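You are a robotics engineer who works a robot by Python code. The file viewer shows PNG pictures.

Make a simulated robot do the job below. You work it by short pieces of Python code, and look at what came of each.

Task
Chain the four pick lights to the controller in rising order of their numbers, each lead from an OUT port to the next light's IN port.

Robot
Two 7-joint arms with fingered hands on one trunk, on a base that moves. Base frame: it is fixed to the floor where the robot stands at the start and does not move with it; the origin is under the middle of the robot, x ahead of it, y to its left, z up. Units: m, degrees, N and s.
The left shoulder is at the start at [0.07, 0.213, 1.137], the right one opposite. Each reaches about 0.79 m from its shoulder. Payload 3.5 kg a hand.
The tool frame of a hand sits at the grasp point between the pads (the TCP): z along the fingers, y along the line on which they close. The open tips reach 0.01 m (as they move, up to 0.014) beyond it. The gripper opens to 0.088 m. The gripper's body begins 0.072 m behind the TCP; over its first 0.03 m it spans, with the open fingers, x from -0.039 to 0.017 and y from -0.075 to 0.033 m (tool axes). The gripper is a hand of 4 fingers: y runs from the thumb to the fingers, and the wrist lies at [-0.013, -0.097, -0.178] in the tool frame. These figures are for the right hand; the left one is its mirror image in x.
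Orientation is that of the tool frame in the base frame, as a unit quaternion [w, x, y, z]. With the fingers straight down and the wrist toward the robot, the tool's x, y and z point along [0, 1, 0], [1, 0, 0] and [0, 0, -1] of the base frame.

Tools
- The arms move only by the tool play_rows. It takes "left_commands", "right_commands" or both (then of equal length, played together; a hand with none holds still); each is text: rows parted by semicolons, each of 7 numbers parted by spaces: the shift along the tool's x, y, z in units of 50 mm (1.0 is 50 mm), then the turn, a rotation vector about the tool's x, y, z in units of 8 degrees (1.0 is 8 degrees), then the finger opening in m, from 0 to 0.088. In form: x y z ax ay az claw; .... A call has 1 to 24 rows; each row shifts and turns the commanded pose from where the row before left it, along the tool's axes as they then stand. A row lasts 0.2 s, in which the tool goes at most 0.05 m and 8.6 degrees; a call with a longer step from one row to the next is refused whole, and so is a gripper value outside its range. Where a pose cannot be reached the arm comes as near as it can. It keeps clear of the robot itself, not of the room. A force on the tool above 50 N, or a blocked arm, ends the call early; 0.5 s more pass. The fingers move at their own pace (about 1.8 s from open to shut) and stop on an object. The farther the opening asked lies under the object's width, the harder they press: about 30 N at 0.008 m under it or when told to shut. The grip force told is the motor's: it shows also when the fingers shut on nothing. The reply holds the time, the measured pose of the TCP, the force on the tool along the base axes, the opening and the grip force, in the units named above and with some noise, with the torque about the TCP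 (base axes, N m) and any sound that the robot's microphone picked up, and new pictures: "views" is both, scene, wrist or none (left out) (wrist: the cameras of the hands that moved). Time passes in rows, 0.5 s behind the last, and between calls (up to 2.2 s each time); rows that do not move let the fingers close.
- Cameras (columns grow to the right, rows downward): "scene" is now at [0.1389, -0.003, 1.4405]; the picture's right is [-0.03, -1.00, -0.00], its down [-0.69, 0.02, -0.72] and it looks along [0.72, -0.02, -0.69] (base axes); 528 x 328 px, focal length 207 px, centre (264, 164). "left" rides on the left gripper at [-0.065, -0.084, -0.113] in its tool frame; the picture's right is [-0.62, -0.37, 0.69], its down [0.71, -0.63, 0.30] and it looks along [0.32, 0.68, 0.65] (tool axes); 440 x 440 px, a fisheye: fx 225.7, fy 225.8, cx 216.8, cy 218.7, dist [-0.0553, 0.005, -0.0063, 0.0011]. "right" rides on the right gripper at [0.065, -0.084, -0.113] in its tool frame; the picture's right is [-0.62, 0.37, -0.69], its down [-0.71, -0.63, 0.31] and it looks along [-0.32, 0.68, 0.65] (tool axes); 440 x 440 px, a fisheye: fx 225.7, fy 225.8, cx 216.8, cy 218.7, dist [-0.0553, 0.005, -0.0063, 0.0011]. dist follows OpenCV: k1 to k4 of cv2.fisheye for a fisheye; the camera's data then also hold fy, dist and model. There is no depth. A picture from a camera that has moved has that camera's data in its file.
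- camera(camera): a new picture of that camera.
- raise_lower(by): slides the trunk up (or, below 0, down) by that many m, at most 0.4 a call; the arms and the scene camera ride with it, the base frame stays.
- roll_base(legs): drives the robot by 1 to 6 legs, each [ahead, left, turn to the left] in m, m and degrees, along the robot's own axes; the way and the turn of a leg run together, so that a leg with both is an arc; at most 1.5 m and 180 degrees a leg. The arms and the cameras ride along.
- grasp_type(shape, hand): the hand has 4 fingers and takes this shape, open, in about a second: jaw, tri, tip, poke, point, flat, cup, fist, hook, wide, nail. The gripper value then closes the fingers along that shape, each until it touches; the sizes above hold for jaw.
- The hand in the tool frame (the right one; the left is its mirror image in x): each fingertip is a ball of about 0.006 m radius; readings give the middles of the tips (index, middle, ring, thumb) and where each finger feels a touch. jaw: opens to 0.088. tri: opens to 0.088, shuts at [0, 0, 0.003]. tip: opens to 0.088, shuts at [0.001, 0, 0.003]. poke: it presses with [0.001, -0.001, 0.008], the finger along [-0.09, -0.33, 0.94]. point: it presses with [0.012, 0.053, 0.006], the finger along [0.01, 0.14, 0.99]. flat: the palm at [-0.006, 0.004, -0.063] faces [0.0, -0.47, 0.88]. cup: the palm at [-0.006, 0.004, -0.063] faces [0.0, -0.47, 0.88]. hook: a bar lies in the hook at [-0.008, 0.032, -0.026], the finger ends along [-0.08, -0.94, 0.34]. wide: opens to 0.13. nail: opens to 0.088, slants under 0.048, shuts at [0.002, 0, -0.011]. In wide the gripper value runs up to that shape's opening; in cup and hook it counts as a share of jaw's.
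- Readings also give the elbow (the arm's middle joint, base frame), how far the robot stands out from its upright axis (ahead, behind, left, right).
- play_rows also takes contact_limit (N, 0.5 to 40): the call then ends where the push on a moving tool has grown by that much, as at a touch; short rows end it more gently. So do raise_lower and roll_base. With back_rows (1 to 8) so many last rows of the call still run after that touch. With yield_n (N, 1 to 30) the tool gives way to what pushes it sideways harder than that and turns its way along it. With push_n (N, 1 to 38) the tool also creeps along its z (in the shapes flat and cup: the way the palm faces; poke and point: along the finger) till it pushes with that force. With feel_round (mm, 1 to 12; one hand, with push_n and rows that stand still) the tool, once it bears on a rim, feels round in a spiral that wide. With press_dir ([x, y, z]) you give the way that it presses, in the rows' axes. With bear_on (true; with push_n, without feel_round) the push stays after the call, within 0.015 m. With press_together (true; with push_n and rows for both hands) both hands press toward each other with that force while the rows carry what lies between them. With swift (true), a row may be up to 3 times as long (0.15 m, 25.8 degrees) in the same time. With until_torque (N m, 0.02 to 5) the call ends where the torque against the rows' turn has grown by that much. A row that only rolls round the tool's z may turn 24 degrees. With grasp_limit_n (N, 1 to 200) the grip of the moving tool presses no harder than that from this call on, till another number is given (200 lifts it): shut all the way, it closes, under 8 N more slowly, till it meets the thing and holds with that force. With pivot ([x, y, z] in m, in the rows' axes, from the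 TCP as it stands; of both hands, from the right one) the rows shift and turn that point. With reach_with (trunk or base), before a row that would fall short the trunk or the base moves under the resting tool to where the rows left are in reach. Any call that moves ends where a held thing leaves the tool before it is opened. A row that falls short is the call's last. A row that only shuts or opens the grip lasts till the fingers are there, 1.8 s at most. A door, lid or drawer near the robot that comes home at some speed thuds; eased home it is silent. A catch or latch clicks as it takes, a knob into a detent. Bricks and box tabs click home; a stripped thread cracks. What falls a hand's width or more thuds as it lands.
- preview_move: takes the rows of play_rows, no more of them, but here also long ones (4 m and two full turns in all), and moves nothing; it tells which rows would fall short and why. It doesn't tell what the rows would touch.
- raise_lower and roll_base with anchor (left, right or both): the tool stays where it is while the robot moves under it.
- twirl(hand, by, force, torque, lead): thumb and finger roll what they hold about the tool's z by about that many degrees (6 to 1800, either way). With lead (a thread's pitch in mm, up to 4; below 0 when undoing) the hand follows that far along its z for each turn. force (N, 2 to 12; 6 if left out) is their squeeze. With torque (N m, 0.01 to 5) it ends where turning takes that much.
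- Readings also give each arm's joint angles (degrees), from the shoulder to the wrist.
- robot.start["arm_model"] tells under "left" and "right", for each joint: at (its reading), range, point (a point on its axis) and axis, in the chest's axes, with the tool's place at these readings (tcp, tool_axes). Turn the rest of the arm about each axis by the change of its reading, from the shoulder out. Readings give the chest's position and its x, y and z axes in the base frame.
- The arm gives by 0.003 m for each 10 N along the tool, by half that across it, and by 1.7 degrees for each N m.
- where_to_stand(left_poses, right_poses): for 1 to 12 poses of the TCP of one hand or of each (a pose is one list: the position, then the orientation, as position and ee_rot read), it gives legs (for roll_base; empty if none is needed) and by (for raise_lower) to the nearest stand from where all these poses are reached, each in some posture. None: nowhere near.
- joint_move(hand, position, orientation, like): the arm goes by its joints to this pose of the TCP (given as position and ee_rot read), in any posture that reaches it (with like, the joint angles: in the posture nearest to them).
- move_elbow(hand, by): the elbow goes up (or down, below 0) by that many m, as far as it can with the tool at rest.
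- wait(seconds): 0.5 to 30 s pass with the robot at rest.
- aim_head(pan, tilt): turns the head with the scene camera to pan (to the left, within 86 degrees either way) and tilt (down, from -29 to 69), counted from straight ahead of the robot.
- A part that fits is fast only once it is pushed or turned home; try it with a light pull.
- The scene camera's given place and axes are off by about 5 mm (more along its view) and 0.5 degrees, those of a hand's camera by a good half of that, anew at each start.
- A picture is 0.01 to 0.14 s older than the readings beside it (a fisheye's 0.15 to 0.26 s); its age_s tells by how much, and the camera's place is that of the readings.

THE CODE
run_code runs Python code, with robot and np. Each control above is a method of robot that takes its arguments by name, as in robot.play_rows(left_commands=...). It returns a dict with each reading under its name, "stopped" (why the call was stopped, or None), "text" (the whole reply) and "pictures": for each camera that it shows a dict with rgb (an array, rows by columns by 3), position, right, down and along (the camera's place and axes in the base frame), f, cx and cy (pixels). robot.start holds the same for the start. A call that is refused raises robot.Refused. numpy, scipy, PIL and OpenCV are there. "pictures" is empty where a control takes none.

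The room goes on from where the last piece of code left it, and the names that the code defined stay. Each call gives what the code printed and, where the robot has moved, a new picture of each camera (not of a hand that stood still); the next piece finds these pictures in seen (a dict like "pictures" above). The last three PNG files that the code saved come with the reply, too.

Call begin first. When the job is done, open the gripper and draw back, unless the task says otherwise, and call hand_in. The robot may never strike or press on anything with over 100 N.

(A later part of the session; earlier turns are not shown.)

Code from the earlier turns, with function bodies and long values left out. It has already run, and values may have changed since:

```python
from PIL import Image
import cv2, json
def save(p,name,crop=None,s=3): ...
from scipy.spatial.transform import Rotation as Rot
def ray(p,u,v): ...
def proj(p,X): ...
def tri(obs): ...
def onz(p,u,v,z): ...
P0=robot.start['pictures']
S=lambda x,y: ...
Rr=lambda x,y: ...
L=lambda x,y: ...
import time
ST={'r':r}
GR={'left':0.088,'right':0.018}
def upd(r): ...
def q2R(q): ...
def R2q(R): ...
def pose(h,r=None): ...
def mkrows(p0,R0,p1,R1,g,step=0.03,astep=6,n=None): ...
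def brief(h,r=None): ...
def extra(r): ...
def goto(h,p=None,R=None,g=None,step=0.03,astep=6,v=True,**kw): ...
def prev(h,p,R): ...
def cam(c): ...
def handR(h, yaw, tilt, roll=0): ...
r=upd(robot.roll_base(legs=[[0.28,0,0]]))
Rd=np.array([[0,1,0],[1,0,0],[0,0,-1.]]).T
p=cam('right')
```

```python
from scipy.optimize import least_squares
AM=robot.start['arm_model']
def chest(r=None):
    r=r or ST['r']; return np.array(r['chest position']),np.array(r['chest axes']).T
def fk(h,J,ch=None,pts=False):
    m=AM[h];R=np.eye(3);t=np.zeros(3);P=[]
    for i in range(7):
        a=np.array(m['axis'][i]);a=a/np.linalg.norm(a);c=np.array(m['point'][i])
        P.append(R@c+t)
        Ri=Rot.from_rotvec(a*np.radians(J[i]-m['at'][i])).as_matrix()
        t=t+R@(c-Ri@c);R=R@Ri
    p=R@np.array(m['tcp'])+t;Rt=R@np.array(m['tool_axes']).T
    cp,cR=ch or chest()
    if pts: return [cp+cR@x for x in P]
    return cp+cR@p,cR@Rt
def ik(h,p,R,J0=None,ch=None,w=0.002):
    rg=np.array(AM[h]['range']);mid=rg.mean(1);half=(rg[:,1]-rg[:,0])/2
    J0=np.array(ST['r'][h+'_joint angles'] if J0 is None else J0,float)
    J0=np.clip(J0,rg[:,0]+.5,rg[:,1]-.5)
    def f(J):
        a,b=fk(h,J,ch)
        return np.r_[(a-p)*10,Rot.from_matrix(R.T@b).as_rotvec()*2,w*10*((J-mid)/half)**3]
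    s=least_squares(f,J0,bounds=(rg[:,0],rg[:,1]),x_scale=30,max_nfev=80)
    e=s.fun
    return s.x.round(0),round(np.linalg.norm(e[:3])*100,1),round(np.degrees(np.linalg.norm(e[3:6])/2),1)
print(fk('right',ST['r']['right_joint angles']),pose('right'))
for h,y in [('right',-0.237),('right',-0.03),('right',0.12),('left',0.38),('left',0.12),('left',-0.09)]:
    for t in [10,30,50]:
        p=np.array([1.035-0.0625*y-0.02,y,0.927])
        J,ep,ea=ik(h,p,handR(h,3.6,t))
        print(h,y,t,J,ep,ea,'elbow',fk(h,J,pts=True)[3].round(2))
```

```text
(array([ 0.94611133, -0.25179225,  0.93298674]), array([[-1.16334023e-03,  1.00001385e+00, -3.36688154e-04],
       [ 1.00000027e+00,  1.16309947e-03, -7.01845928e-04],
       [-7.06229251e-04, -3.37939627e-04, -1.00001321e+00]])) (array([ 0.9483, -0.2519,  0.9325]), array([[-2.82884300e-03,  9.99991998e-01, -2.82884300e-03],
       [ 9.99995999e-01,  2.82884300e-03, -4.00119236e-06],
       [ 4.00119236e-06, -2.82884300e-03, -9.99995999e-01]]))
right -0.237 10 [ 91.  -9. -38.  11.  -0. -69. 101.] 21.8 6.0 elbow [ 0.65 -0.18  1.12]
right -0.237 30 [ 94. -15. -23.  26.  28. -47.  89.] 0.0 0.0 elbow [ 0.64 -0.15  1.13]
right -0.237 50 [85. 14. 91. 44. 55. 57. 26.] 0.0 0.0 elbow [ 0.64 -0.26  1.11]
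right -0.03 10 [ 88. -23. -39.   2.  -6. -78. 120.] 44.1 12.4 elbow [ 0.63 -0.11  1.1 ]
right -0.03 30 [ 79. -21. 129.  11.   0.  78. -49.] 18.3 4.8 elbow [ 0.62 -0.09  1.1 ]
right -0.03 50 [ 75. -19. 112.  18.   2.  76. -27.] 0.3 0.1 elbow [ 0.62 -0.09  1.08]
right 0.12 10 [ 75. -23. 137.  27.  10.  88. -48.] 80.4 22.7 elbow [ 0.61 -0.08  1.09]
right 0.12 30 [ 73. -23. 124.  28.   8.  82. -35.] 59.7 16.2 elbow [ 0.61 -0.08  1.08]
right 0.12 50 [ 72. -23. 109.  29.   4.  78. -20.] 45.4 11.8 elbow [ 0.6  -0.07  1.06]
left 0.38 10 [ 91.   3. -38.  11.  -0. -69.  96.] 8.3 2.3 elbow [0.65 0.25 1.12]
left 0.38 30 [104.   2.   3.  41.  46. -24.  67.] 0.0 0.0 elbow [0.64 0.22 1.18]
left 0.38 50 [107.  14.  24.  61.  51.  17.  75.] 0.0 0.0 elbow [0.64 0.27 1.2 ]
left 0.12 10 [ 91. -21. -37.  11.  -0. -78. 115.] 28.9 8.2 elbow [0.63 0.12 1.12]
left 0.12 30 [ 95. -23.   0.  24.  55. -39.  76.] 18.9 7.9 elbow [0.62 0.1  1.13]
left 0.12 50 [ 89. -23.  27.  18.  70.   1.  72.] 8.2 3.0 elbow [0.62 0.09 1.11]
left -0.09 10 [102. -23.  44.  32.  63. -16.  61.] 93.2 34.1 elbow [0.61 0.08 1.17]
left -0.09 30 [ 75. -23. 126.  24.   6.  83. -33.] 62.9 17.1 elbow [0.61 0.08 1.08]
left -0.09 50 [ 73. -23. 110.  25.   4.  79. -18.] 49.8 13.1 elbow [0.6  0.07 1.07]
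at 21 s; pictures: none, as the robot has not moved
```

```python
VIEWS=[]
def snap(h,n=3,tag=''):
    upd(robot.wait(seconds=0.5))
    ps=[];rs=[]
    for i in range(n):
        r=robot.camera(camera=h);ps.append(r['pictures'][h]);rs.append(r)
    p=dict(ps[-1])
    p['rgb']=np.mean([x['rgb'].astype(float) for x in ps],0).round().astype(np.uint8)
    for k in ['position','right','down','along']: p[k]=np.mean([x[k] for x in ps],0)
    p['h']=h;p['tag']=tag;p['all']=[x['position'] for x in ps]
    p['tcp']=pose(h) if h!='scene' else None
    VIEWS.append(p);return p
p=snap('right',4);print(p['all'],p['tcp'][0]);print(robot.camera(camera='right')['text'])
def RZ(a): return Rot.from_euler('z',a,degrees=True).as_matrix()
def RY(a): return Rot.from_euler('y',a,degrees=True).as_matrix()
def RX(a): return Rot.from_euler('x',a,degrees=True).as_matrix()
goto('right',[0.93,-0.20,0.97],RY(-30)@Rd);snap('right')
goto('right',[0.93,-0.10,0.97],RY(-30)@Rd);snap('right')
goto('right',[0.93,-0.10,0.95],RZ(-40)@RY(-15)@Rd);snap('right')
for i,n in zip([1,2,3],'abc'): save(VIEWS[i],n+'.png',None,2)
```

```text
[array([ 0.8648, -0.1857,  1.0454]), array([ 0.8648, -0.1857,  1.0454]), array([ 0.8648, -0.1857,  1.0454]), array([ 0.8648, -0.1857,  1.0454])] [ 0.9488 -0.252   0.9322]
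taken
right at [ 0.9292 -0.1972  0.9678] err mm [-0.8  2.8 -2.2] deg 0.5 F [0.3, -0.2, -0.8] gap 0.0174 J [126.8, 27.0, 28.0, 104.0, 15.9, 40.6, -25.8] None
right at [ 0.9293 -0.099   0.9685] err mm [-0.7  1.  -1.5] deg 0.2 F [-0.4, -0.1, 0.1] gap 0.0174 J [121.7, 13.2, 40.4, 99.0, 35.3, 42.2, -9.8] None
right at [ 0.9316 -0.0992  0.9506] err mm [1.6 0.8 0.6] deg 0.4 F [-0.2, 0.0, 0.6] gap 0.0174 J [110.5, -10.7, 47.2, 57.7, 76.0, 8.6, 16.8] None
at 28 s; pictures: scene, right, a.png, b.png, c.png
```

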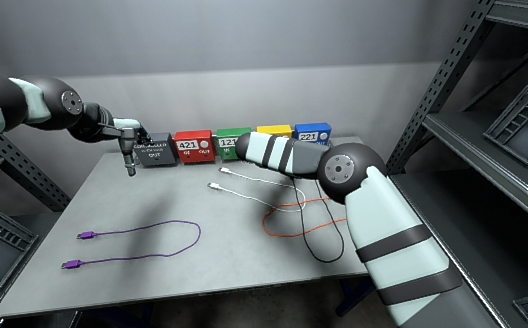

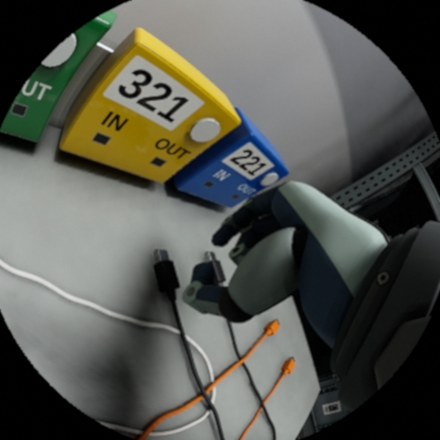

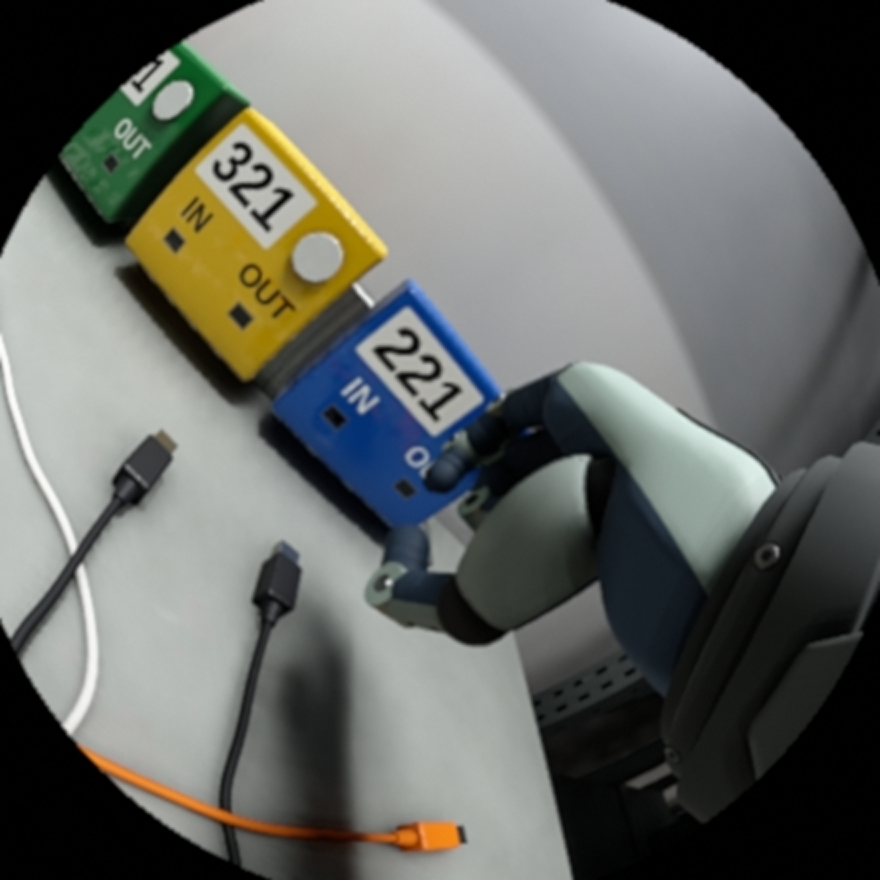

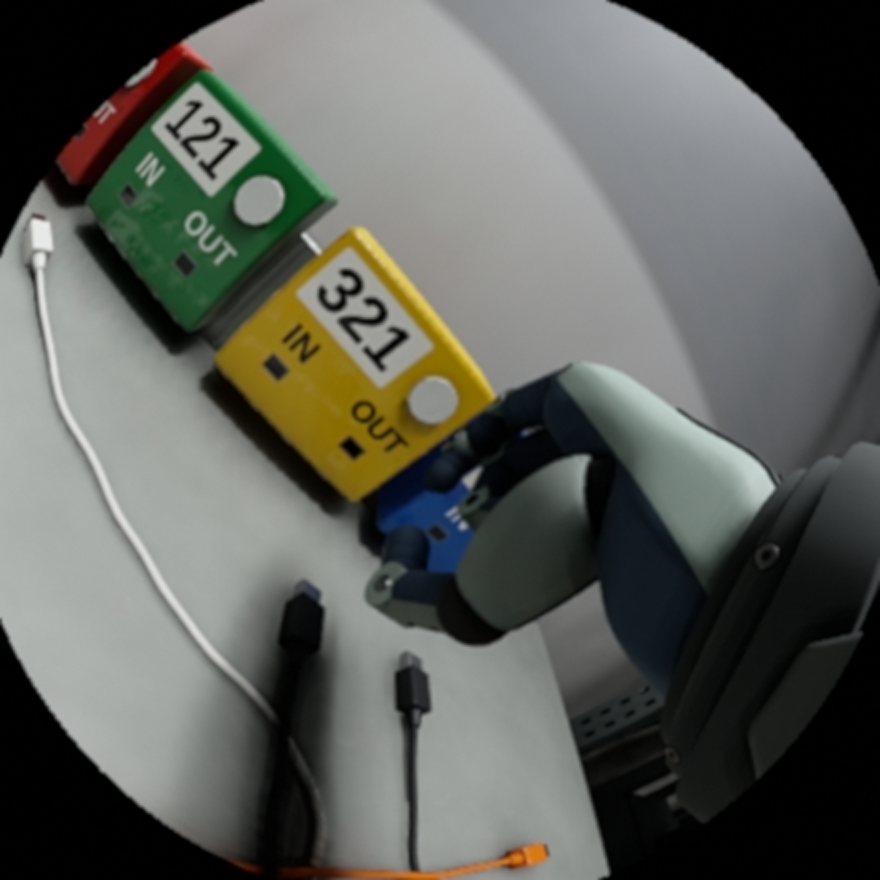

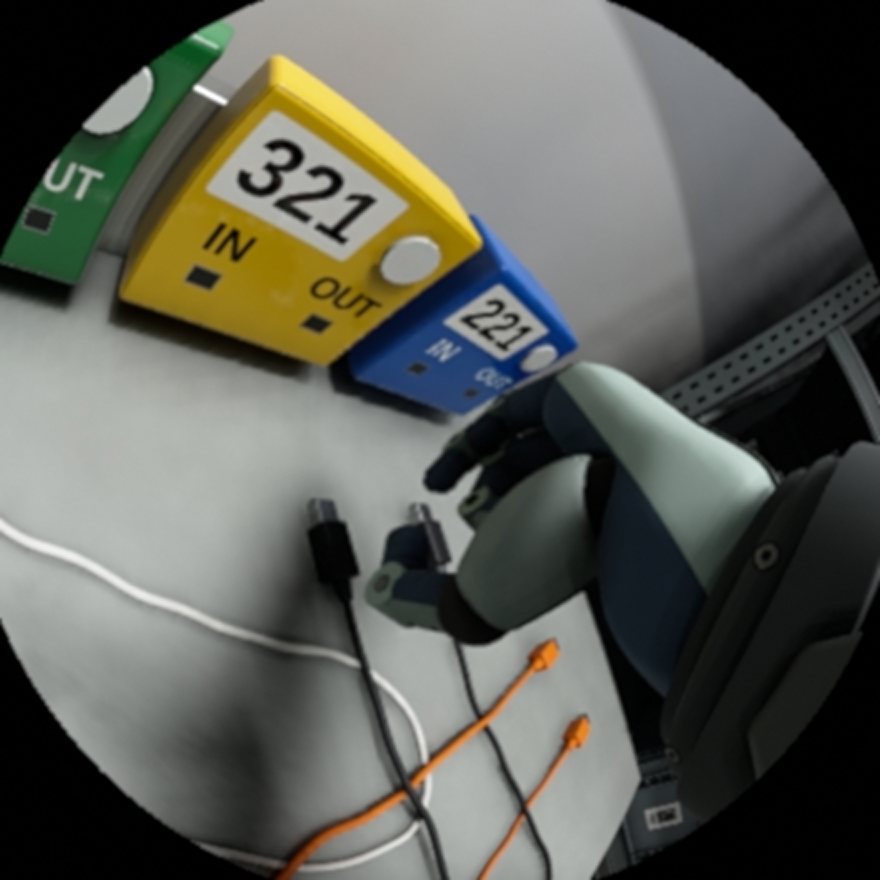

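```python
OBS=[]
def addobs(i,d,s=2,off=(0,0)):
    for k,(x,y) in d.items(): OBS.append((i,k,off[0]+(x+.5)/s-.5,off[1]+(y+.5)/s-.5))
addobs(0,dict(Yin=(205,77),Yout=(273,141),Bin=(382,252),Bout=(469,351),BTL=(465,120),BBL=(403,172),BBR=(507,289),BTR=(577,253),lB=(569,314),lY=(349,69)))
addobs(1,dict(Gout=(111,163),Yin=(174,241),Yout=(240,316),Bin=(334,416),Bout=(405,488),YTL=(236,122),YBL=(196,170),YBR=(267,249),YTR=(315,205),BTL=(407,307),BBL=(358,349),BBR=(433,437),BTR=(483,400),lY=(317,257)))
addobs(2,dict(Gout=(185,264),Yin=(276,368),Yout=(351,447),Bin=(437,533),YTL=(349,247),YBL=(297,294),YBR=(380,388),YTR=(433,346),lY=(432,400)))
addobs(3,dict(Gout=(38,219),Yin=(203,278),Yout=(316,324),Bin=(417,369),Bout=(472,393),YTL=(274,110),YBL=(206,188),YBR=(337,261),YTR=(407,204),BTL=(499,284),BBL=(444,322),BBR=(507,362),BTR=(547,325),lY=(411,261),lB=(541,358)))
CAL={'left':np.zeros(6),'right':np.zeros(6),'scene':np.zeros(6)}
def corr(p,c=None):
    c=CAL[p['h']] if c is None else c
    R=np.array([p['right'],p['down'],p['along']]).T
    U,_,Vt=np.linalg.svd(R);R=U@Vt
    q=dict(p);q['position']=np.array(p['position'])+R@c[:3]
    R2=R@Rot.from_rotvec(c[3:]).as_matrix()
    q['right'],q['down'],q['along']=R2.T
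    return q
def BA(obs):
    names=sorted({o[1] for o in obs if sum(x[1]==o[1] for x in obs)>1});obs=[o for o in obs if o[1] in names]
    X0=np.array([tri([(corr(VIEWS[o[0]]),o[2],o[3]) for o in obs if o[1]==n])[0] for n in names])
    def f(x):
        c={'right':x[:6],'left':x[6:12]};X=x[12:].reshape(-1,3)
        cv={i:corr(VIEWS[i],c[VIEWS[i]['h']]) for i in {o[0] for o in obs}}
        res=[(proj(cv[o[0]],X[names.index(o[1])])-o[2:])/0.5 for o in obs]
        return np.r_[np.ravel(res),x[:3]/0.003,x[3:6]/0.005,x[6:9]/0.003,x[9:12]/0.005]
    s=least_squares(f,np.r_[CAL['right'],CAL['left'],X0.ravel()],x_scale=0.001)
    print('rms px',np.sqrt(np.mean(s.fun[:-12]**2))*0.5)
    cov=np.linalg.inv(s.jac.T@s.jac);sd=np.sqrt(np.diag(cov))
    print('cal',s.x[:12].round(4),'\nsd',sd[:12].round(4))
    return s.x[:6],s.x[6:12],dict(zip(names,s.x[12:].reshape(-1,3)))
cr,cl,X=BA(OBS)
for k,v in X.items():print(k,v.round(4))
```

```text
rms px 0.611842068449597
cal [-0.0045  0.0036  0.0023 -0.0107  0.0027  0.0055 -0.     -0.      0.
 -0.     -0.      0.    ] 
sd [0.0012 0.0009 0.0006 0.0032 0.0024 0.0021 0.003  0.003  0.003  0.005
 0.005  0.005 ]
BBL [ 1.0386 -0.1535  0.9579]
BBR [ 1.0392 -0.2216  0.9591]
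BTL [ 1.0385 -0.1531  0.994 ]
BTR [ 1.0486 -0.225   0.9934]
Bin [ 1.04   -0.1746  0.9211]
Bout [ 1.043  -0.2389  0.9213]
Gout [1.0273 0.0509 0.9229]
YBL [ 1.0327 -0.0081  0.9583]
YBR [ 1.0371 -0.0768  0.9567]
YTL [ 1.0282 -0.0076  0.9954]
YTR [ 1.0368 -0.0774  0.994 ]
Yin [ 1.0316 -0.0303  0.9223]
Yout [ 1.0356 -0.0937  0.9215]
lB [ 1.0412 -0.2453  0.9769]
lY [ 1.0342 -0.1006  0.976 ]
at 28 s; pictures: none, as the robot has not moved
```

```python
CAL['right']=cr
def rect(p,O,eu,ev,ur,vr,res=0.0002,c=None,raw=False):
    q=p if raw else corr(p,c)
    us=np.arange(ur[0],ur[1],res);vs=np.arange(vr[0],vr[1],res)
    U,V=np.meshgrid(us,vs)
    P=np.asarray(O)+U[...,None]*np.asarray(eu)+V[...,None]*np.asarray(ev)
    uv=proj(q,P).astype(np.float32)
    return cv2.remap(np.ascontiguousarray(p['rgb']),uv[...,0],uv[...,1],cv2.INTER_CUBIC)
YAW=3.3
def pax(): 
    a=np.radians(YAW);return np.array([np.cos(a),np.sin(a),0]),np.array([np.sin(a),-np.cos(a),0]),np.array([0,0,-1.])
n_,u_,v_=pax()
O=np.array([1.0356,-0.0937,0.9215])
ims=[rect(VIEWS[i],O,u_,v_,(-0.18,0.19),(-0.10,0.045),0.0004) for i in range(4)]
Image.fromarray(np.vstack(ims)).save('a.png')
ims=[np.hstack([rect(VIEWS[i],O+u_*d,u_,v_,(-0.015,0.015),(-0.012,0.012),0.0001) for d in [-0.145,-0.064,0,0.081,0.145]]) for i in range(4)]
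Image.fromarray(np.vstack(ims)).save('b.png')
```

```text
at 28 s; pictures: a.png, b.png
```

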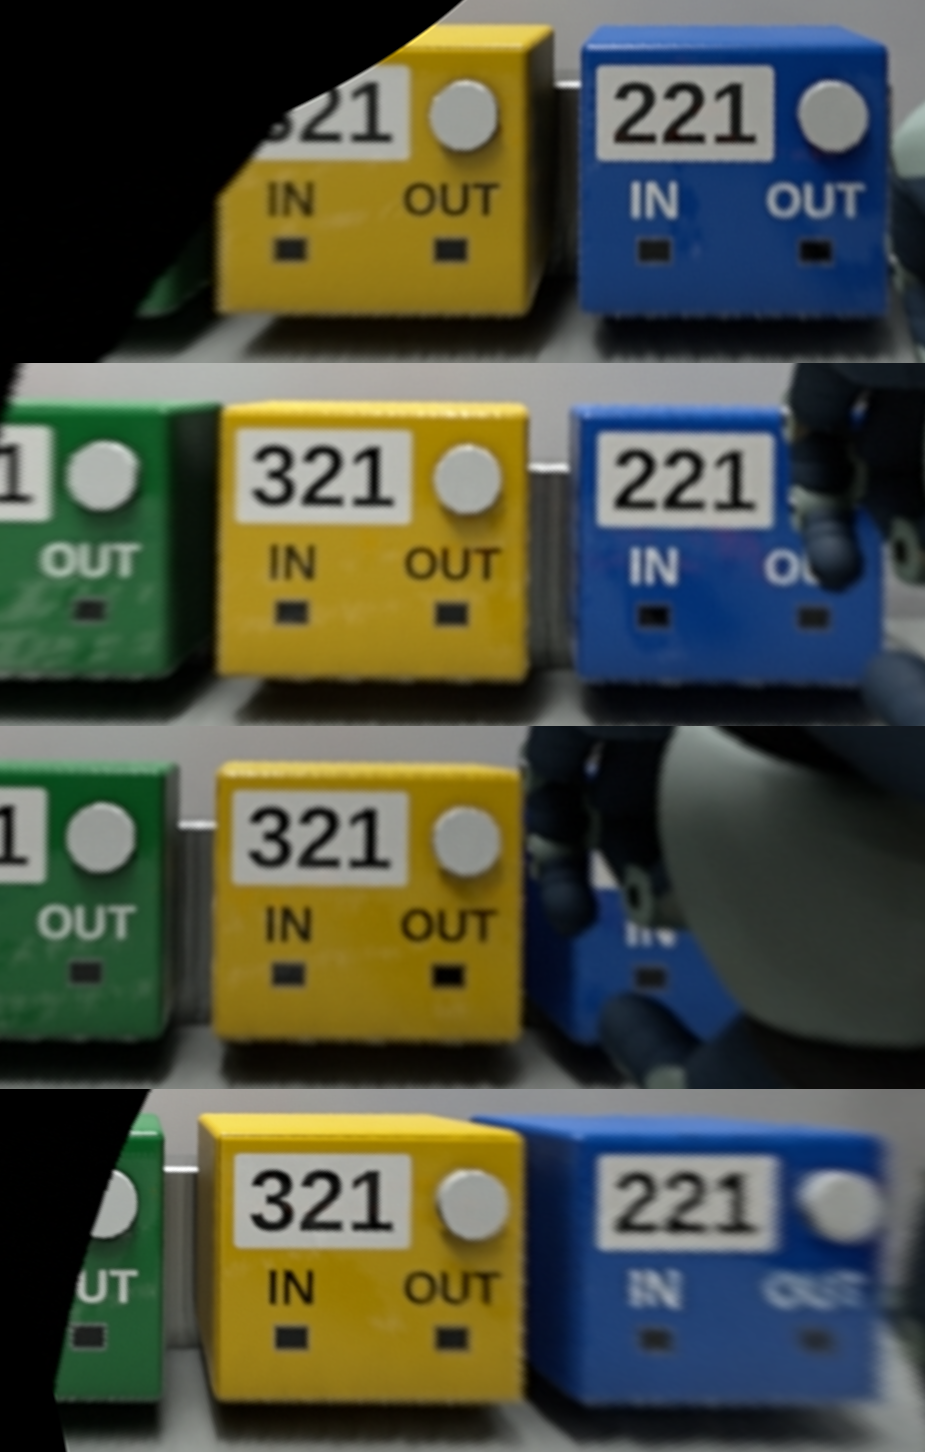

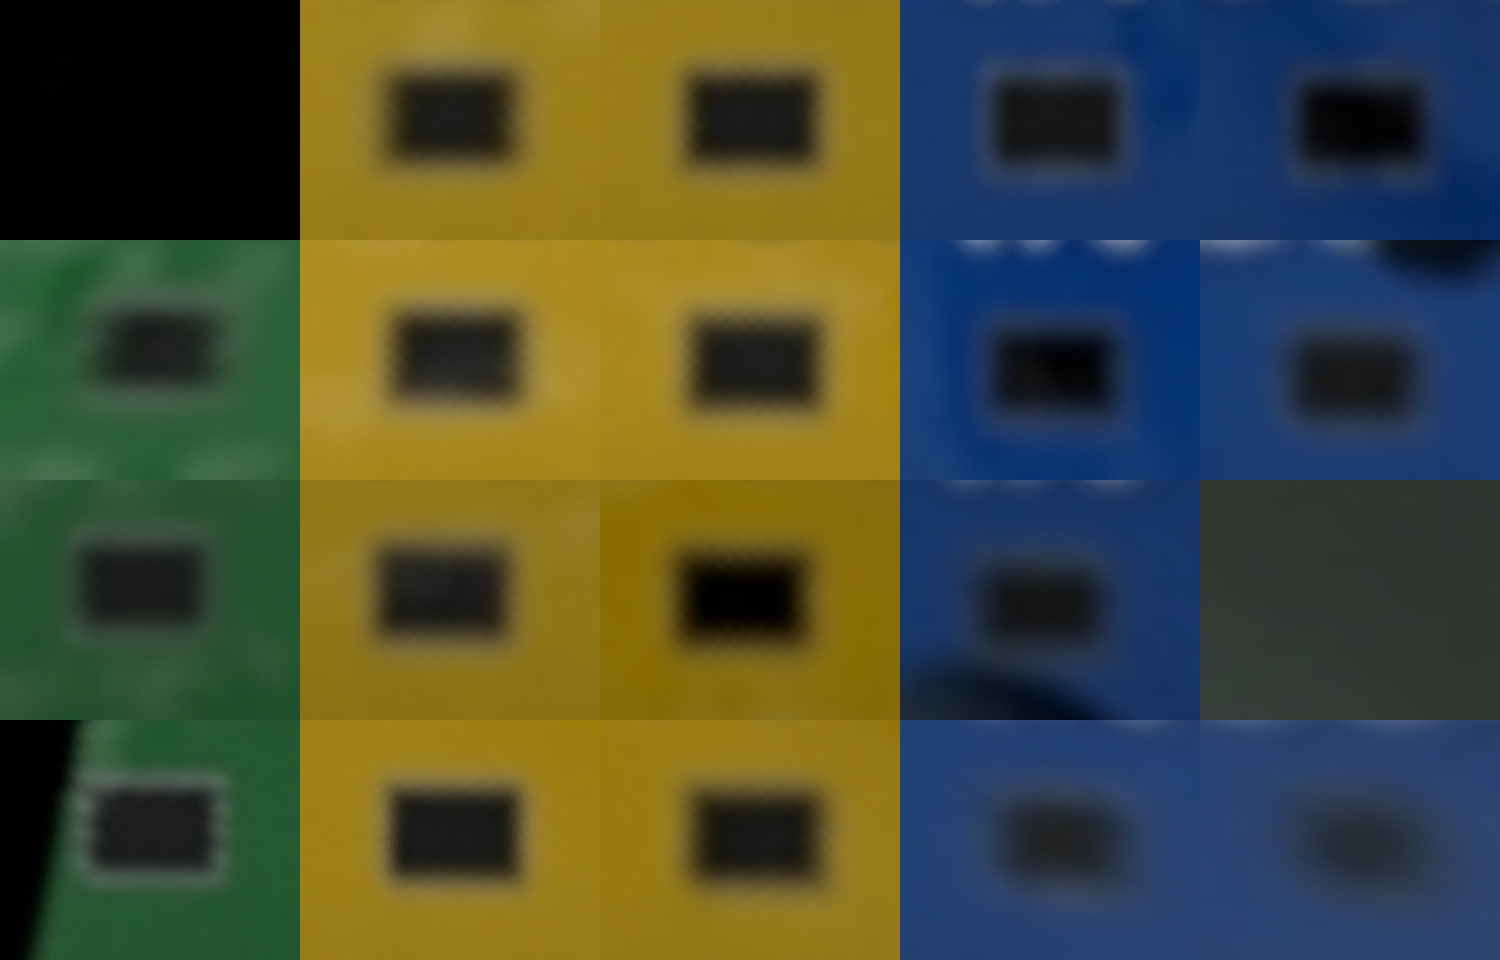

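```python
def top(p,c,z,half=0.03,res=0.0002,yaw=0,grid=True,gain=1.0):
    a=np.radians(yaw);f=np.array([np.cos(a),np.sin(a),0]);rt=np.array([np.sin(a),-np.cos(a),0])
    im=rect(p,[c[0],c[1],z],rt,-f,(-half,half),(-half,half),res)
    if gain!=1: im=(255*(im/255.)**gain).astype(np.uint8)
    if grid: im=drawgrid(im,res)
    return im
def drawgrid(im,res,step=0.01):
    im=im.copy();H,W=im.shape[:2];k=step/res
    for i in range(-30,31):
        for j in range(-30,31):
            x=int(round(W/2+i*k));y=int(round(H/2+j*k))
            if 0<=x<W and 0<=y<H: cv2.circle(im,(x,y),3 if i==j==0 else 1,(255,0,0),-1)
    return im
rows=[]
for c in [(0.945,-0.198),(0.94,-0.119)]:
  for z in [0.89,0.88]:
    rows.append(np.hstack([top(VIEWS[i],c,z,gain=0.6) for i in range(4)]))
Image.fromarray(np.vstack(rows)).save('a.png')
```

```text
at 28 s; pictures: a.png
```

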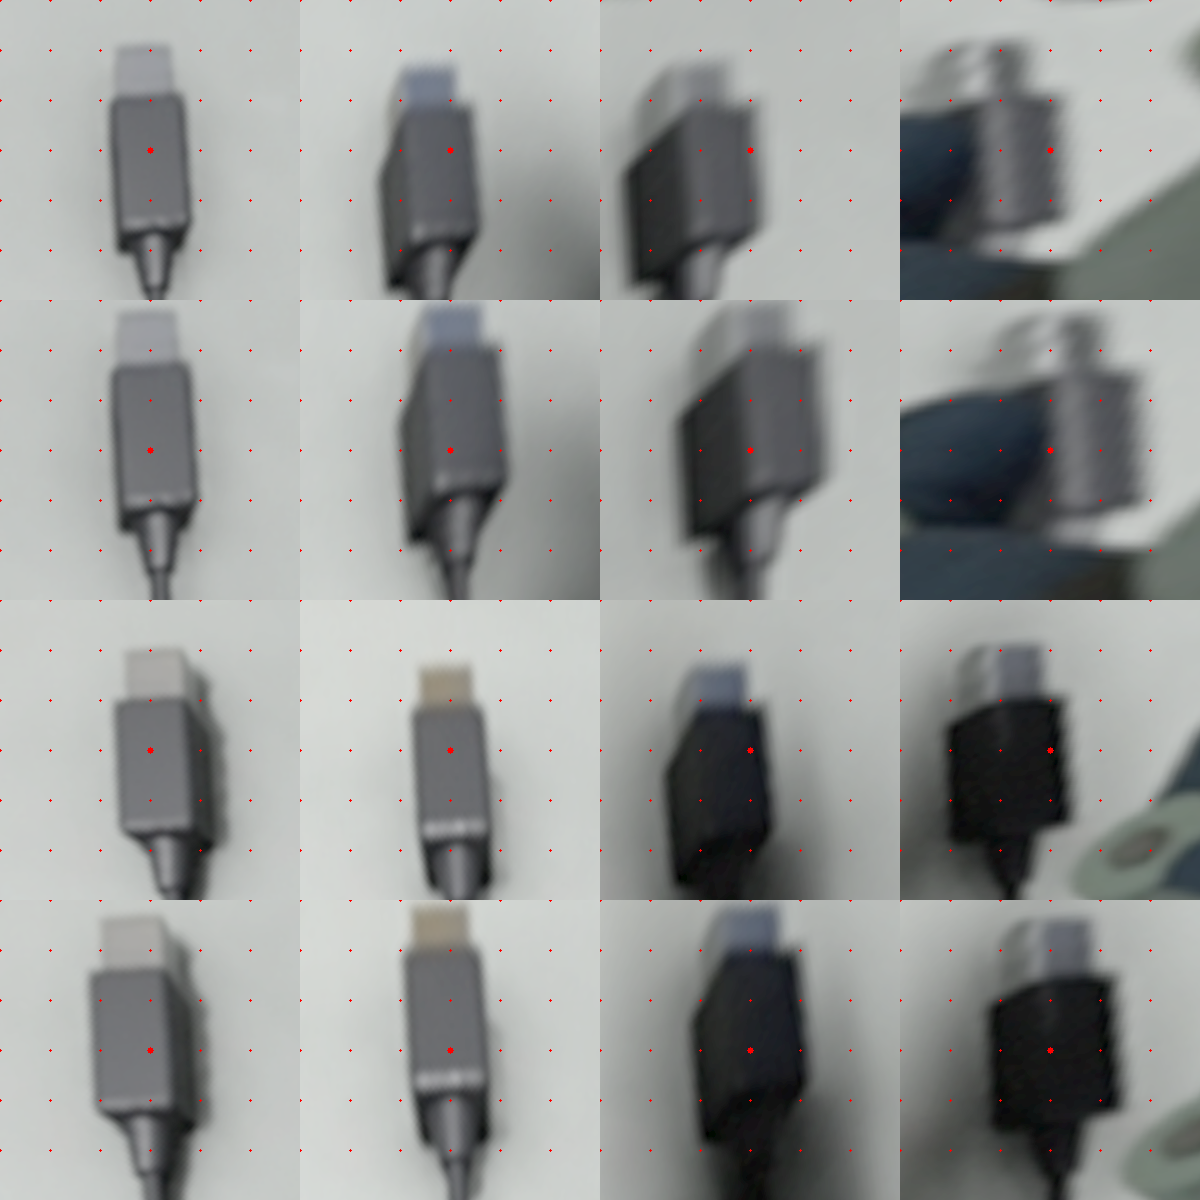

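```python
def chs(x,y,hd=0,z=1.136): return np.array([x,y,z]),RZ(hd)
SEEDS=[[110,10,30,70,50,0,60],[110,10,-30,70,-30,-50,90],[80,20,90,70,30,60,0],[120,40,20,70,0,-40,-90],[120,10,0,80,0,0,0],[100,60,60,70,0,-60,120],[100,0,0,50,0,-70,-140]]
def bestik(h,p,R,ch):
    rg=np.array(AM[h]['range']);best=None
    for s in SEEDS:
        J,ep,ea=ik(h,np.array(p),R,s,ch)
        mg=min((J-rg[:,0]).min(),(rg[:,1]-J).min())
        sc=(ep+ea>0.6)*(1000+ep+ea)-mg
        if best is None or sc<best[0]: best=(sc,J,ep,ea,mg)
        if sc<-14: break
    return best[1:]
t0=time.time()
for z in [1.136,1.27]:
  for hd in [0,-20]:
    for dy in [-0.2,-0.1,0,0.1,0.2]:
        print('z',z,'hd',hd,'target left of shoulder',dy,bestik('right',[1.02,-0.213+dy,0.925],handR('right',3.3,15),chs(0.37,0,hd,z)))
print(time.time()-t0)
```

```text
z 1.136 hd 0 target left of shoulder -0.2 (array([113.,   8.,   3.,  56.,  45., -25.,  53.]), np.float64(0.0), np.float64(0.0), np.float64(31.0))
z 1.136 hd 0 target left of shoulder -0.1 (array([113.,  -1.,   9.,  58.,  53., -27.,  59.]), np.float64(0.0), np.float64(0.0), np.float64(22.0))
z 1.136 hd 0 target left of shoulder 0 (array([110., -14.,  10.,  51.,  58., -36.,  63.]), np.float64(0.0), np.float64(0.0), np.float64(9.0))
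z 1.136 hd 0 target left of shoulder 0.1 (array([ 69.,  -5., 122.,  45., -36., 111., -93.]), np.float64(0.0), np.float64(0.0), np.float64(4.0))
z 1.136 hd 0 target left of shoulder 0.2 (array([ 78., -23., 136.,  18.,   3.,  99., -55.]), np.float64(3.6), np.float64(1.0), np.float64(0.0))
z 1.136 hd -20 target left of shoulder -0.2 (array([ 90., -14., -36.,  11.,  -0., -59.,  92.]), np.float64(7.6), np.float64(1.9), np.float64(9.0))
z 1.136 hd -20 target left of shoulder -0.1 (array([ 81., -16., 139.,  12.,   0.,  78., -80.]), np.float64(3.2), np.float64(0.8), np.float64(7.0))
z 1.136 hd -20 target left of shoulder 0 (array([ 78., -23., 135.,  18.,   4.,  85., -69.]), np.float64(8.2), np.float64(2.3), np.float64(0.0))
z 1.136 hd -20 target left of shoulder 0.1 (array([ 70., -23., 131.,  38.,   9.,  94., -58.]), np.float64(28.9), np.float64(8.4), np.float64(0.0))
z 1.136 hd -20 target left of shoulder 0.2 (array([ 63., -23., 123.,  52.,   7.,  95., -53.]), np.float64(60.5), np.float64(17.8), np.float64(0.0))
z 1.27 hd 0 target left of shoulder -0.2 (array([ 91.,   8.,   3.,  40.,  40., -22.,  58.]), np.float64(0.0), np.float64(0.0), np.float64(31.0))
z 1.27 hd 0 target left of shoulder -0.1 (array([ 92.,  -2.,   9.,  43.,  50., -22.,  62.]), np.float64(0.0), np.float64(0.0), np.float64(21.0))
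z 1.27 hd 0 target left of shoulder 0 (array([ 71.,   3., 122.,  23.,  60.,  74.,  -5.]), np.float64(0.0), np.float64(0.0), np.float64(21.0))
z 1.27 hd 0 target left of shoulder 0.1 (array([ 60.,  -7., 130.,  32.,  -2.,  92., -58.]), np.float64(0.0), np.float64(0.0), np.float64(16.0))
z 1.27 hd 0 target left of shoulder 0.2 (array([ 66., -23., 129.,  12.,   1.,  83., -49.]), np.float64(15.9), np.float64(4.3), np.float64(0.0))
z 1.27 hd -20 target left of shoulder -0.2 (array([ 76., -14., -43.,  11.,  -0., -46., 101.]), np.float64(23.8), np.float64(5.1), np.float64(9.0))
z 1.27 hd -20 target left of shoulder -0.1 (array([ 68., -15., 131.,  11.,   0.,  64., -71.]), np.float64(18.0), np.float64(4.2), np.float64(8.0))
z 1.27 hd -20 target left of shoulder 0 (array([ 66., -23., 127.,  12.,   1.,  70., -64.]), np.float64(22.1), np.float64(5.4), np.float64(0.0))
z 1.27 hd -20 target left of shoulder 0.1 (array([ 61., -23., 121.,  28.,   8.,  78., -51.]), np.float64(38.3), np.float64(10.1), np.float64(0.0))
z 1.27 hd -20 target left of shoulder 0.2 (array([ 56., -23., 116.,  41.,  10.,  80., -42.]), np.float64(66.0), np.float64(18.0), np.float64(0.0))
10.387346982955933
at 28 s; pictures: none, as the robot has not moved
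```

```python
goto('right',[0.80,-0.22,1.05],Rd)
for (pan,tilt),n in zip([(0,69),(65,45),(-65,45)],'abc'):
    r=upd(robot.aim_head(pan=pan,tilt=tilt));p=r['pictures']['scene'];globals()['H'+n]=p;save(p,n+'.png',None,2)
```

```text
right at [ 0.7993 -0.2187  1.0492] err mm [-0.7  1.3 -0.8] deg 0.2 F [0.4, -0.7, -0.3] gap 0.0174 J [146.4, 40.6, 46.0, 113.5, 56.1, -1.5, -22.0] None
at 36 s; pictures: scene, right, a.png, b.png, c.png
```

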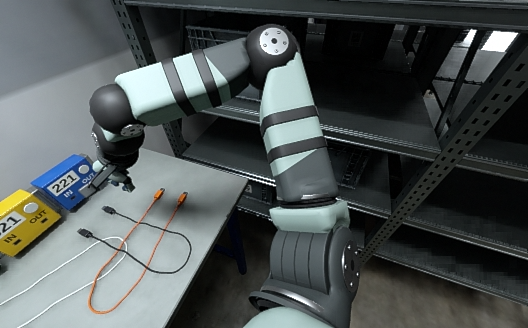

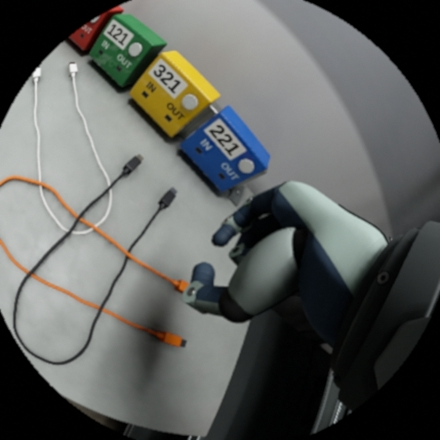

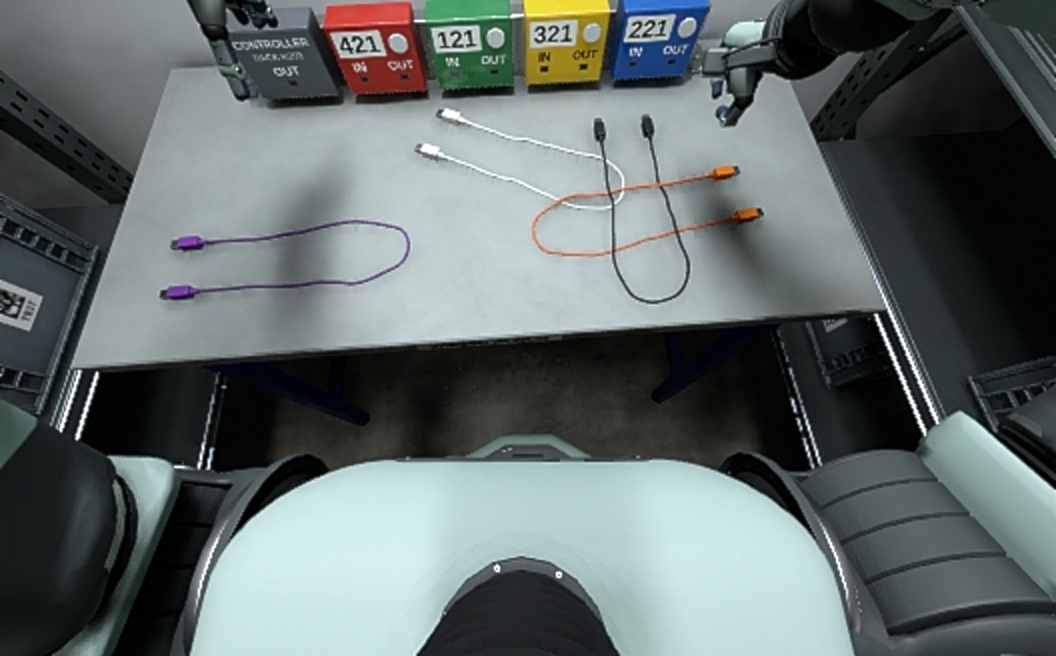

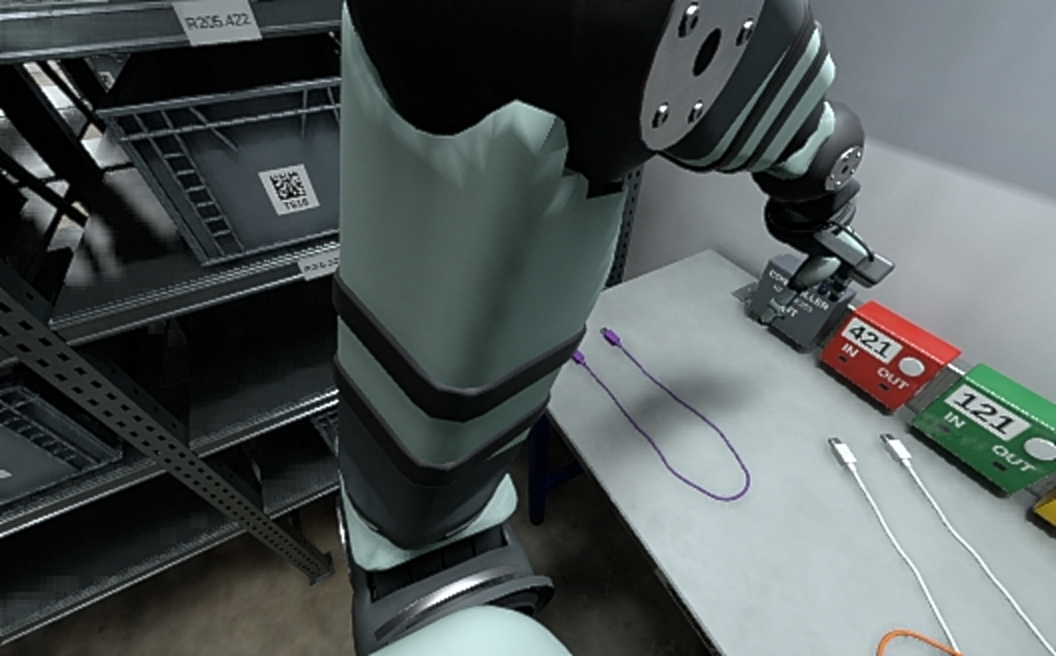

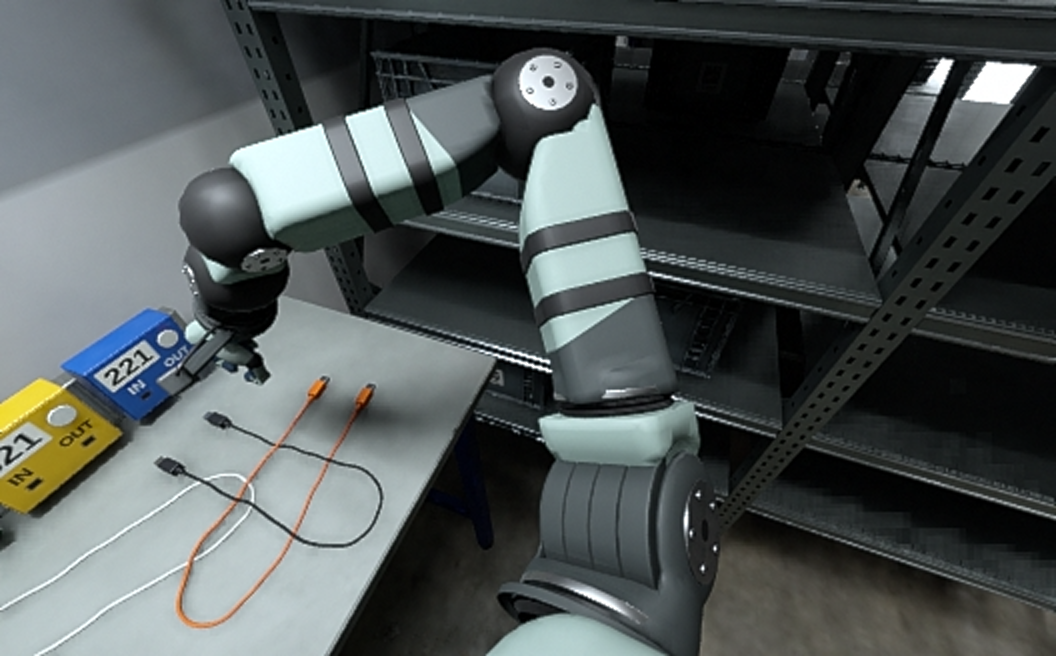

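```python
print('left upright foot',onz(Hb,322/2,575/2,0))
print('table feet',onz(Ha,365/2,420/2,0),onz(Ha,657/2,400/2,0),onz(Hc,487/2,547/2,0))
print('table corners',onz(Ha,73/2,368/2,0.875),onz(Ha,885/2,311/2,0.875),onz(Hc,495/2,357/2,0.875))
# right shelf edge line seen from two stands
def plane(p,a,b):
    o,d1=ray(p,*a);_,d2=ray(p,*b);n=np.cross(d1,d2);return o,n/np.linalg.norm(n)
o,n=plane(Hc,(243/2,20/2),(355/2,300/2));print('far upright bearing',o,n)
o2,n2=plane(P0['scene'],(414,5),(392,70));print(o2,n2)
A=np.array([n[:2],n2[:2]]);b=np.array([n@o-n[2]*1.1,n2@o2-n2[2]*1.1]);print(np.linalg.solve(A,b))
for n_,uv in dict(p1=(190,243),p2=(180,292),w1=(450,116),w2=(430,151),o1=(724,173),o2=(748,214),k1=(600,130),k2=(648,127)).items(): print(n_,onz(Ha,uv[0]/2,uv[1]/2,0.883).round(3))
for z in [1.136,1.27]:
  print(z)
  for yaw in [30,60,90]:
    print(' right, white',yaw,bestik('right',[0.9,0.16,0.885],handR('right',yaw,15),chs(0.38,0.2,0,z)))
    print(' left, white',yaw,bestik('left',[0.9,0.16,0.885],handR('left',yaw,15),chs(0.38,-0.1,0,z)))
  print(' right purple',bestik('right',[0.68,0.45,0.885],handR('right',90,15),chs(0.38,0.3,0,z)))
  print(' left purple rev',bestik('left',[0.68,0.45,0.885],handR('left',-90,0),chs(0.38,0.2,0,z)))
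  print(' left orange',bestik('left',[0.8,-0.31,0.885],handR('left',-80,15),chs(0.38,-0.1,0,z)))
```

```text
left upright foot [-0.05532847  0.67428195  0.        ]
table feet [0.6049907  0.54746764 0.        ] [ 0.67458786 -0.43922737  0.        ] [ 6.73668551e-01 -4.22497775e-01 -2.22044605e-16]
table corners [0.53962392 0.60514789 0.875     ] [ 0.62455505 -0.49944874  0.875     ] [ 0.62928269 -0.4938154   0.875     ]
far upright bearing [ 0.3696 -0.0765  1.4376] [ 0.58319516  0.81229754 -0.00749063]
[ 0.1389 -0.003   1.4405] [ 0.52078403  0.85123588 -0.0646643 ]
[ 1.22109444 -0.69095006]
p1 [0.728 0.499 0.883]
p2 [0.648 0.49  0.883]
w1 [0.98  0.133 0.883]
w2 [0.903 0.161 0.883]
o1 [ 0.859 -0.31   0.883]
o2 [ 0.781 -0.333  0.883]
k1 [ 0.949 -0.119  0.883]
k2 [ 0.956 -0.199  0.883]
1.136
 right, white 30 (array([119., -16.,  44.,  91.,  68.,  -4.,  74.]), np.float64(0.0), np.float64(0.0), np.float64(7.0))
 left, white 30 (array([118.,  -9.,  14.,  81.,  61., -39., 101.]), np.float64(0.0), np.float64(0.0), np.float64(14.0))
 right, white 60 (array([119.,   0.,  48., 105.,  58.,  18.,  46.]), np.float64(0.0), np.float64(0.0), np.float64(23.0))
 left, white 60 (array([108., -16.,  -5.,  60.,  54., -74., 118.]), np.float64(0.0), np.float64(0.0), np.float64(7.0))
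 right, white 90 (array([111.,  22.,  56., 109.,  42.,  24.,  -4.]), np.float64(0.0), np.float64(0.0), np.float64(35.0))
 left, white 90 (array([ 102.,    1.,   -9.,   41.,  -43., -100., -136.]), np.float64(0.0), np.float64(0.0), np.float64(15.0))
 right purple (array([108., -23.,  78., 116.,  84.,  27.,  56.]), np.float64(5.0), np.float64(2.4), np.float64(0.0))
 left purple rev (array([148.,  24., -20., 144., -12.,  23., -36.]), np.float64(44.9), np.float64(11.1), np.float64(0.0))
 left orange (array([ 90., -23.,  87.,  77.,  84.,  38.,  23.]), np.float64(5.5), np.float64(2.7), np.float64(0.0))
1.27
 right, white 30 (array([ 43.,   9., 104.,  83., -30., 102., -80.]), np.float64(0.0), np.float64(0.0), np.float64(13.0))
 left, white 30 (array([ 95., -10.,  13.,  63.,  60., -32., 103.]), np.float64(0.0), np.float64(0.0), np.float64(13.0))
 right, white 60 (array([92.,  3., 52., 90., 58., 37., 34.]), np.float64(0.0), np.float64(0.0), np.float64(26.0))
 left, white 60 (array([  81.,   -8.,  -39.,   27.,  -60.,  -78., -144.]), np.float64(0.0), np.float64(0.0), np.float64(15.0))
 right, white 90 (array([ 86.,  23.,  59.,  96.,  29.,  36., -24.]), np.float64(0.0), np.float64(0.0), np.float64(46.0))
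 left, white 90 (array([  77.,   -2.,  -11.,   16.,   -9.,  -98., -165.]), np.float64(0.3), np.float64(0.1), np.float64(7.0))
 right purple (array([ 40.,   3.,  83., 107.,  -4.,  92., -77.]), np.float64(0.0), np.float64(0.0), np.float64(23.0))
 left purple rev (array([  88.,   69.,   20.,  140.,  -34.,   59., -100.]), np.float64(0.0), np.float64(0.0), np.float64(4.0))
 left orange (array([ 42., -13., 100.,  74.,   8.,  81., -74.]), np.float64(0.0), np.float64(0.0), np.float64(10.0))
at 36 s; pictures: none, as the robot has not moved
```

```python
for z in [0,0.05,0.1,0.15,0.2]:
    print(z,'L',onz(Hb,2/2,643/2,z).round(2),onz(Hb,280/2,545/2,z).round(2),'R',onz(Hc,745/2,520/2,z).round(2),onz(Hc,1050/2,625/2,z).round(2))
for z in [0.5,0.6,0.7,0.8]:
    print(z,'L',onz(Ha,97/2,372/2,z).round(2),onz(Ha,65/2,430/2,z).round(2),'R',onz(Ha,883/2,315/2,z).round(2),onz(Ha,937/2,420/2,z).round(2))
r=upd(robot.aim_head(pan=0,tilt=55))
r=upd(robot.raise_lower(by=0.10));extra(r)
goto('right',[0.82,-0.22,1.08],Rd)
goto('left',[0.82,0.25,1.08],Rd)
r=upd(robot.roll_base(legs=[[0.09,-0.04,3]],contact_limit=10));print(r['text'])
```

```text
0 L [-0.88  0.87  0.  ] [-0.17  0.82  0.  ] R [-0.07 -0.86 -0.  ] [-0.89 -0.93  0.  ]
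0.05 L [-0.84  0.85  0.05] [-0.15  0.8   0.05] R [-0.05 -0.84  0.05] [-0.84 -0.9   0.05]
0.1 L [-0.8   0.82  0.1 ] [-0.13  0.77  0.1 ] R [-0.04 -0.81  0.1 ] [-0.8  -0.87  0.1 ]
0.15 L [-0.75  0.79  0.15] [-0.11  0.74  0.15] R [-0.02 -0.78  0.15] [-0.75 -0.84  0.15]
0.2 L [-0.71  0.76  0.2 ] [-0.09  0.72  0.2 ] R [-0.01 -0.75  0.2 ] [-0.71 -0.81  0.2 ]
0.5 L [0.63 0.97 0.5 ] [0.51 0.99 0.5 ] R [ 0.78 -0.84  0.5 ] [ 0.53 -0.88  0.5 ]
0.6 L [0.61 0.87 0.6 ] [0.49 0.88 0.6 ] R [ 0.74 -0.75  0.6 ] [ 0.52 -0.79  0.6 ]
0.7 L [0.58 0.76 0.7 ] [0.48 0.77 0.7 ] R [ 0.69 -0.66  0.7 ] [ 0.5  -0.69  0.7 ]
0.8 L [0.55 0.65 0.8 ] [0.47 0.67 0.8 ] R [ 0.65 -0.56  0.8 ] [ 0.49 -0.59  0.8 ]
right at [ 0.8204 -0.2178  1.0805] err mm [0.4 2.2 0.5] deg 0.4 F [-0.8, -0.3, 0.0] gap 0.0174 J [135.8, 39.4, 43.3, 111.4, 48.7, 7.6, -23.7] None
left at [0.8197 0.2502 1.0807] err mm [-0.3  0.2  0.7] deg 0.2 F [-0.4, 0.6, -0.2] gap 0.0877 J [148.2, -4.6, -16.4, 112.7, -16.9, 0.7, -2.0] None
clock: 45.6
left_position: [0.8998, 0.2428, 1.0792]
left_ee_rot: [-0.001, 0.687, 0.727, -0.001]
left_ft_force: [-0.3, 0.5, 0.5]
left_ft_torque: [0.02, 0.05, 0.02]
left_finger_gap: 0.0877
left_grasp_force: 0.1
left_shape: jaw
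left_fingertips: [[-0.0054, 0.0489, 0.0018], [0.0093, 0.0494, 0.0022], [0.0232, 0.0505, -0.0002], [0.0002, -0.0495, 0.0009]]
left_joint angles: [148.2, -4.6, -16.5, 112.8, -17.0, 0.7, -2.1]
left_elbow: [0.61, 0.1747, 1.4723]
right_position: [0.9244, -0.226, 1.0802]
right_ee_rot: [-0.002, 0.686, 0.727, 0.002]
right_ft_force: [0.0, -0.9, 0.0]
right_ft_torque: [0.02, -0.03, 0.0]
right_finger_gap: 0.0174
right_grasp_force: 0.0
right_shape: nail
right_fingertips: [[0.0018, 0.0148, -0.0102], [-0.0062, -0.0027, -0.0398], [-0.0208, -0.0066, -0.0453], [0.0011, -0.0161, -0.0105]]
right_joint angles: [135.9, 39.4, 43.3, 111.6, 48.8, 7.6, -23.6]
right_elbow: [0.6447, -0.4106, 1.3946]
trunk travel left (down, up): [-0.8, 0.04]
robot x, y, heading: [0.3738, -0.0397, 3.2]
stands out: [0.604, 0.265, 0.302, 0.463]
chest position: [0.3772, -0.0383, 1.236]
chest axes: [[0.9985, 0.0553, -0.0043], [-0.0553, 0.9985, 0.0011], [0.0043, -0.0008, 1.0]]
head pan, tilt: [-0.1, 54.9]
at 46 s; pictures: scene, right, left
```

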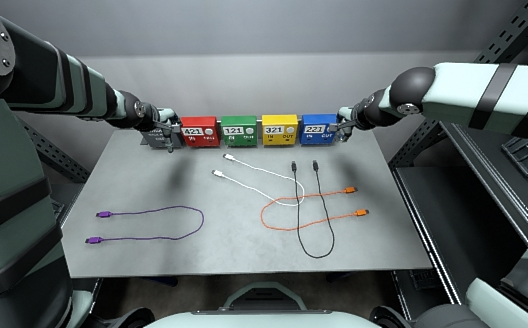

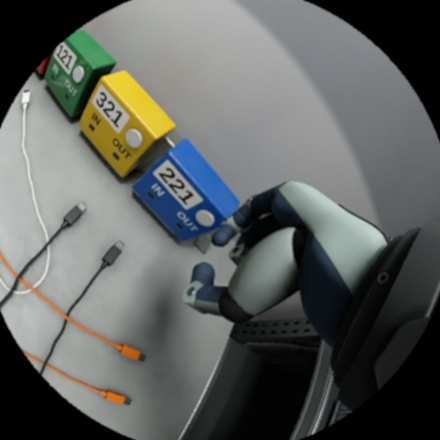

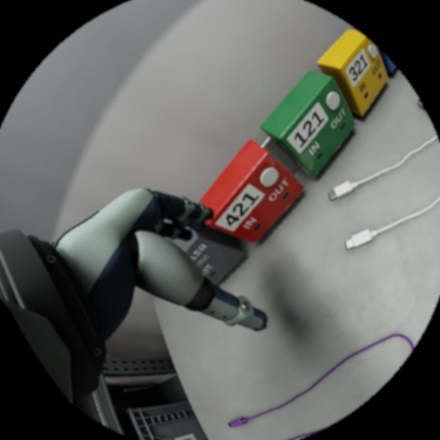

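```python
upd(robot.grasp_type(shape='tri',hand='left'));GR['left']=0.03
snap('right',1)
i0=len(VIEWS)
goto('left',[0.90,0.44,0.97],RY(-25)@Rd);snap('left',2)
goto('left',[0.92,0.33,0.95],RY(-10)@Rd);snap('left',2)
goto('left',[0.91,0.24,0.96],RZ(-15)@RY(-35)@Rd);snap('left',2)
goto('left',[0.92,0.20,0.95],RZ(10)@Rd);snap('left',2)
goto('left',[0.92,0.17,0.95],RZ(40)@RY(-15)@Rd);snap('left',2)
goto('left',[0.90,0.27,0.95],RZ(50)@RY(-15)@Rd);snap('left',2)
Image.fromarray(np.vstack([np.hstack([VIEWS[i0+j*3+i]['rgb'] for i in range(3)]) for j in range(2)])).save('a.png')
ims=[rect(VIEWS[i],O,u_,v_,(-0.56,0.10),(-0.09,0.03),0.0005) for i in range(i0,i0+6)]
Image.fromarray(np.vstack(ims)).save('b.png')
```

```text
left at [0.8998 0.4381 0.9704] err mm [-0.2 -1.9  0.4] deg 0.2 F [0.5, 0.3, 0.1] gap 0.0303 J [121.3, 35.9, -27.9, 93.3, -50.7, 24.9, -45.2] None
left at [0.9215 0.3301 0.9493] err mm [ 1.5  0.1 -0.7] deg 0.2 F [-0.8, 0.1, -0.8] gap 0.0302 J [123.8, 16.8, -17.9, 101.4, -25.3, 22.5, -25.1] None
left at [0.9091 0.2405 0.9607] err mm [-0.9  0.5  0.7] deg 0.4 F [-1.2, -0.2, 0.3] gap 0.0302 J [110.8, 25.0, -13.8, 107.6, -69.2, 40.6, -71.9] None
left at [0.9189 0.201  0.9478] err mm [-1.1  1.  -2.2] deg 0.2 F [-0.2, 0.0, 1.0] gap 0.0302 J [126.6, 3.1, 5.4, 105.3, 10.1, 15.7, 5.1] None
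left at [0.921  0.1696 0.9505] err mm [ 1.  -0.4  0.5] deg 0.3 F [-0.2, -0.1, -0.7] gap 0.0302 J [118.2, -12.2, 21.3, 100.7, 54.7, 15.6, 52.8] None
left at [0.9006 0.2702 0.9503] err mm [0.6 0.2 0.3] deg 0.4 F [-0.1, 0.5, -0.7] gap 0.0302 J [118.6, -2.8, 14.2, 104.9, 53.3, 18.2, 55.3] None
at 61 s; pictures: scene, left, a.png, b.png
```

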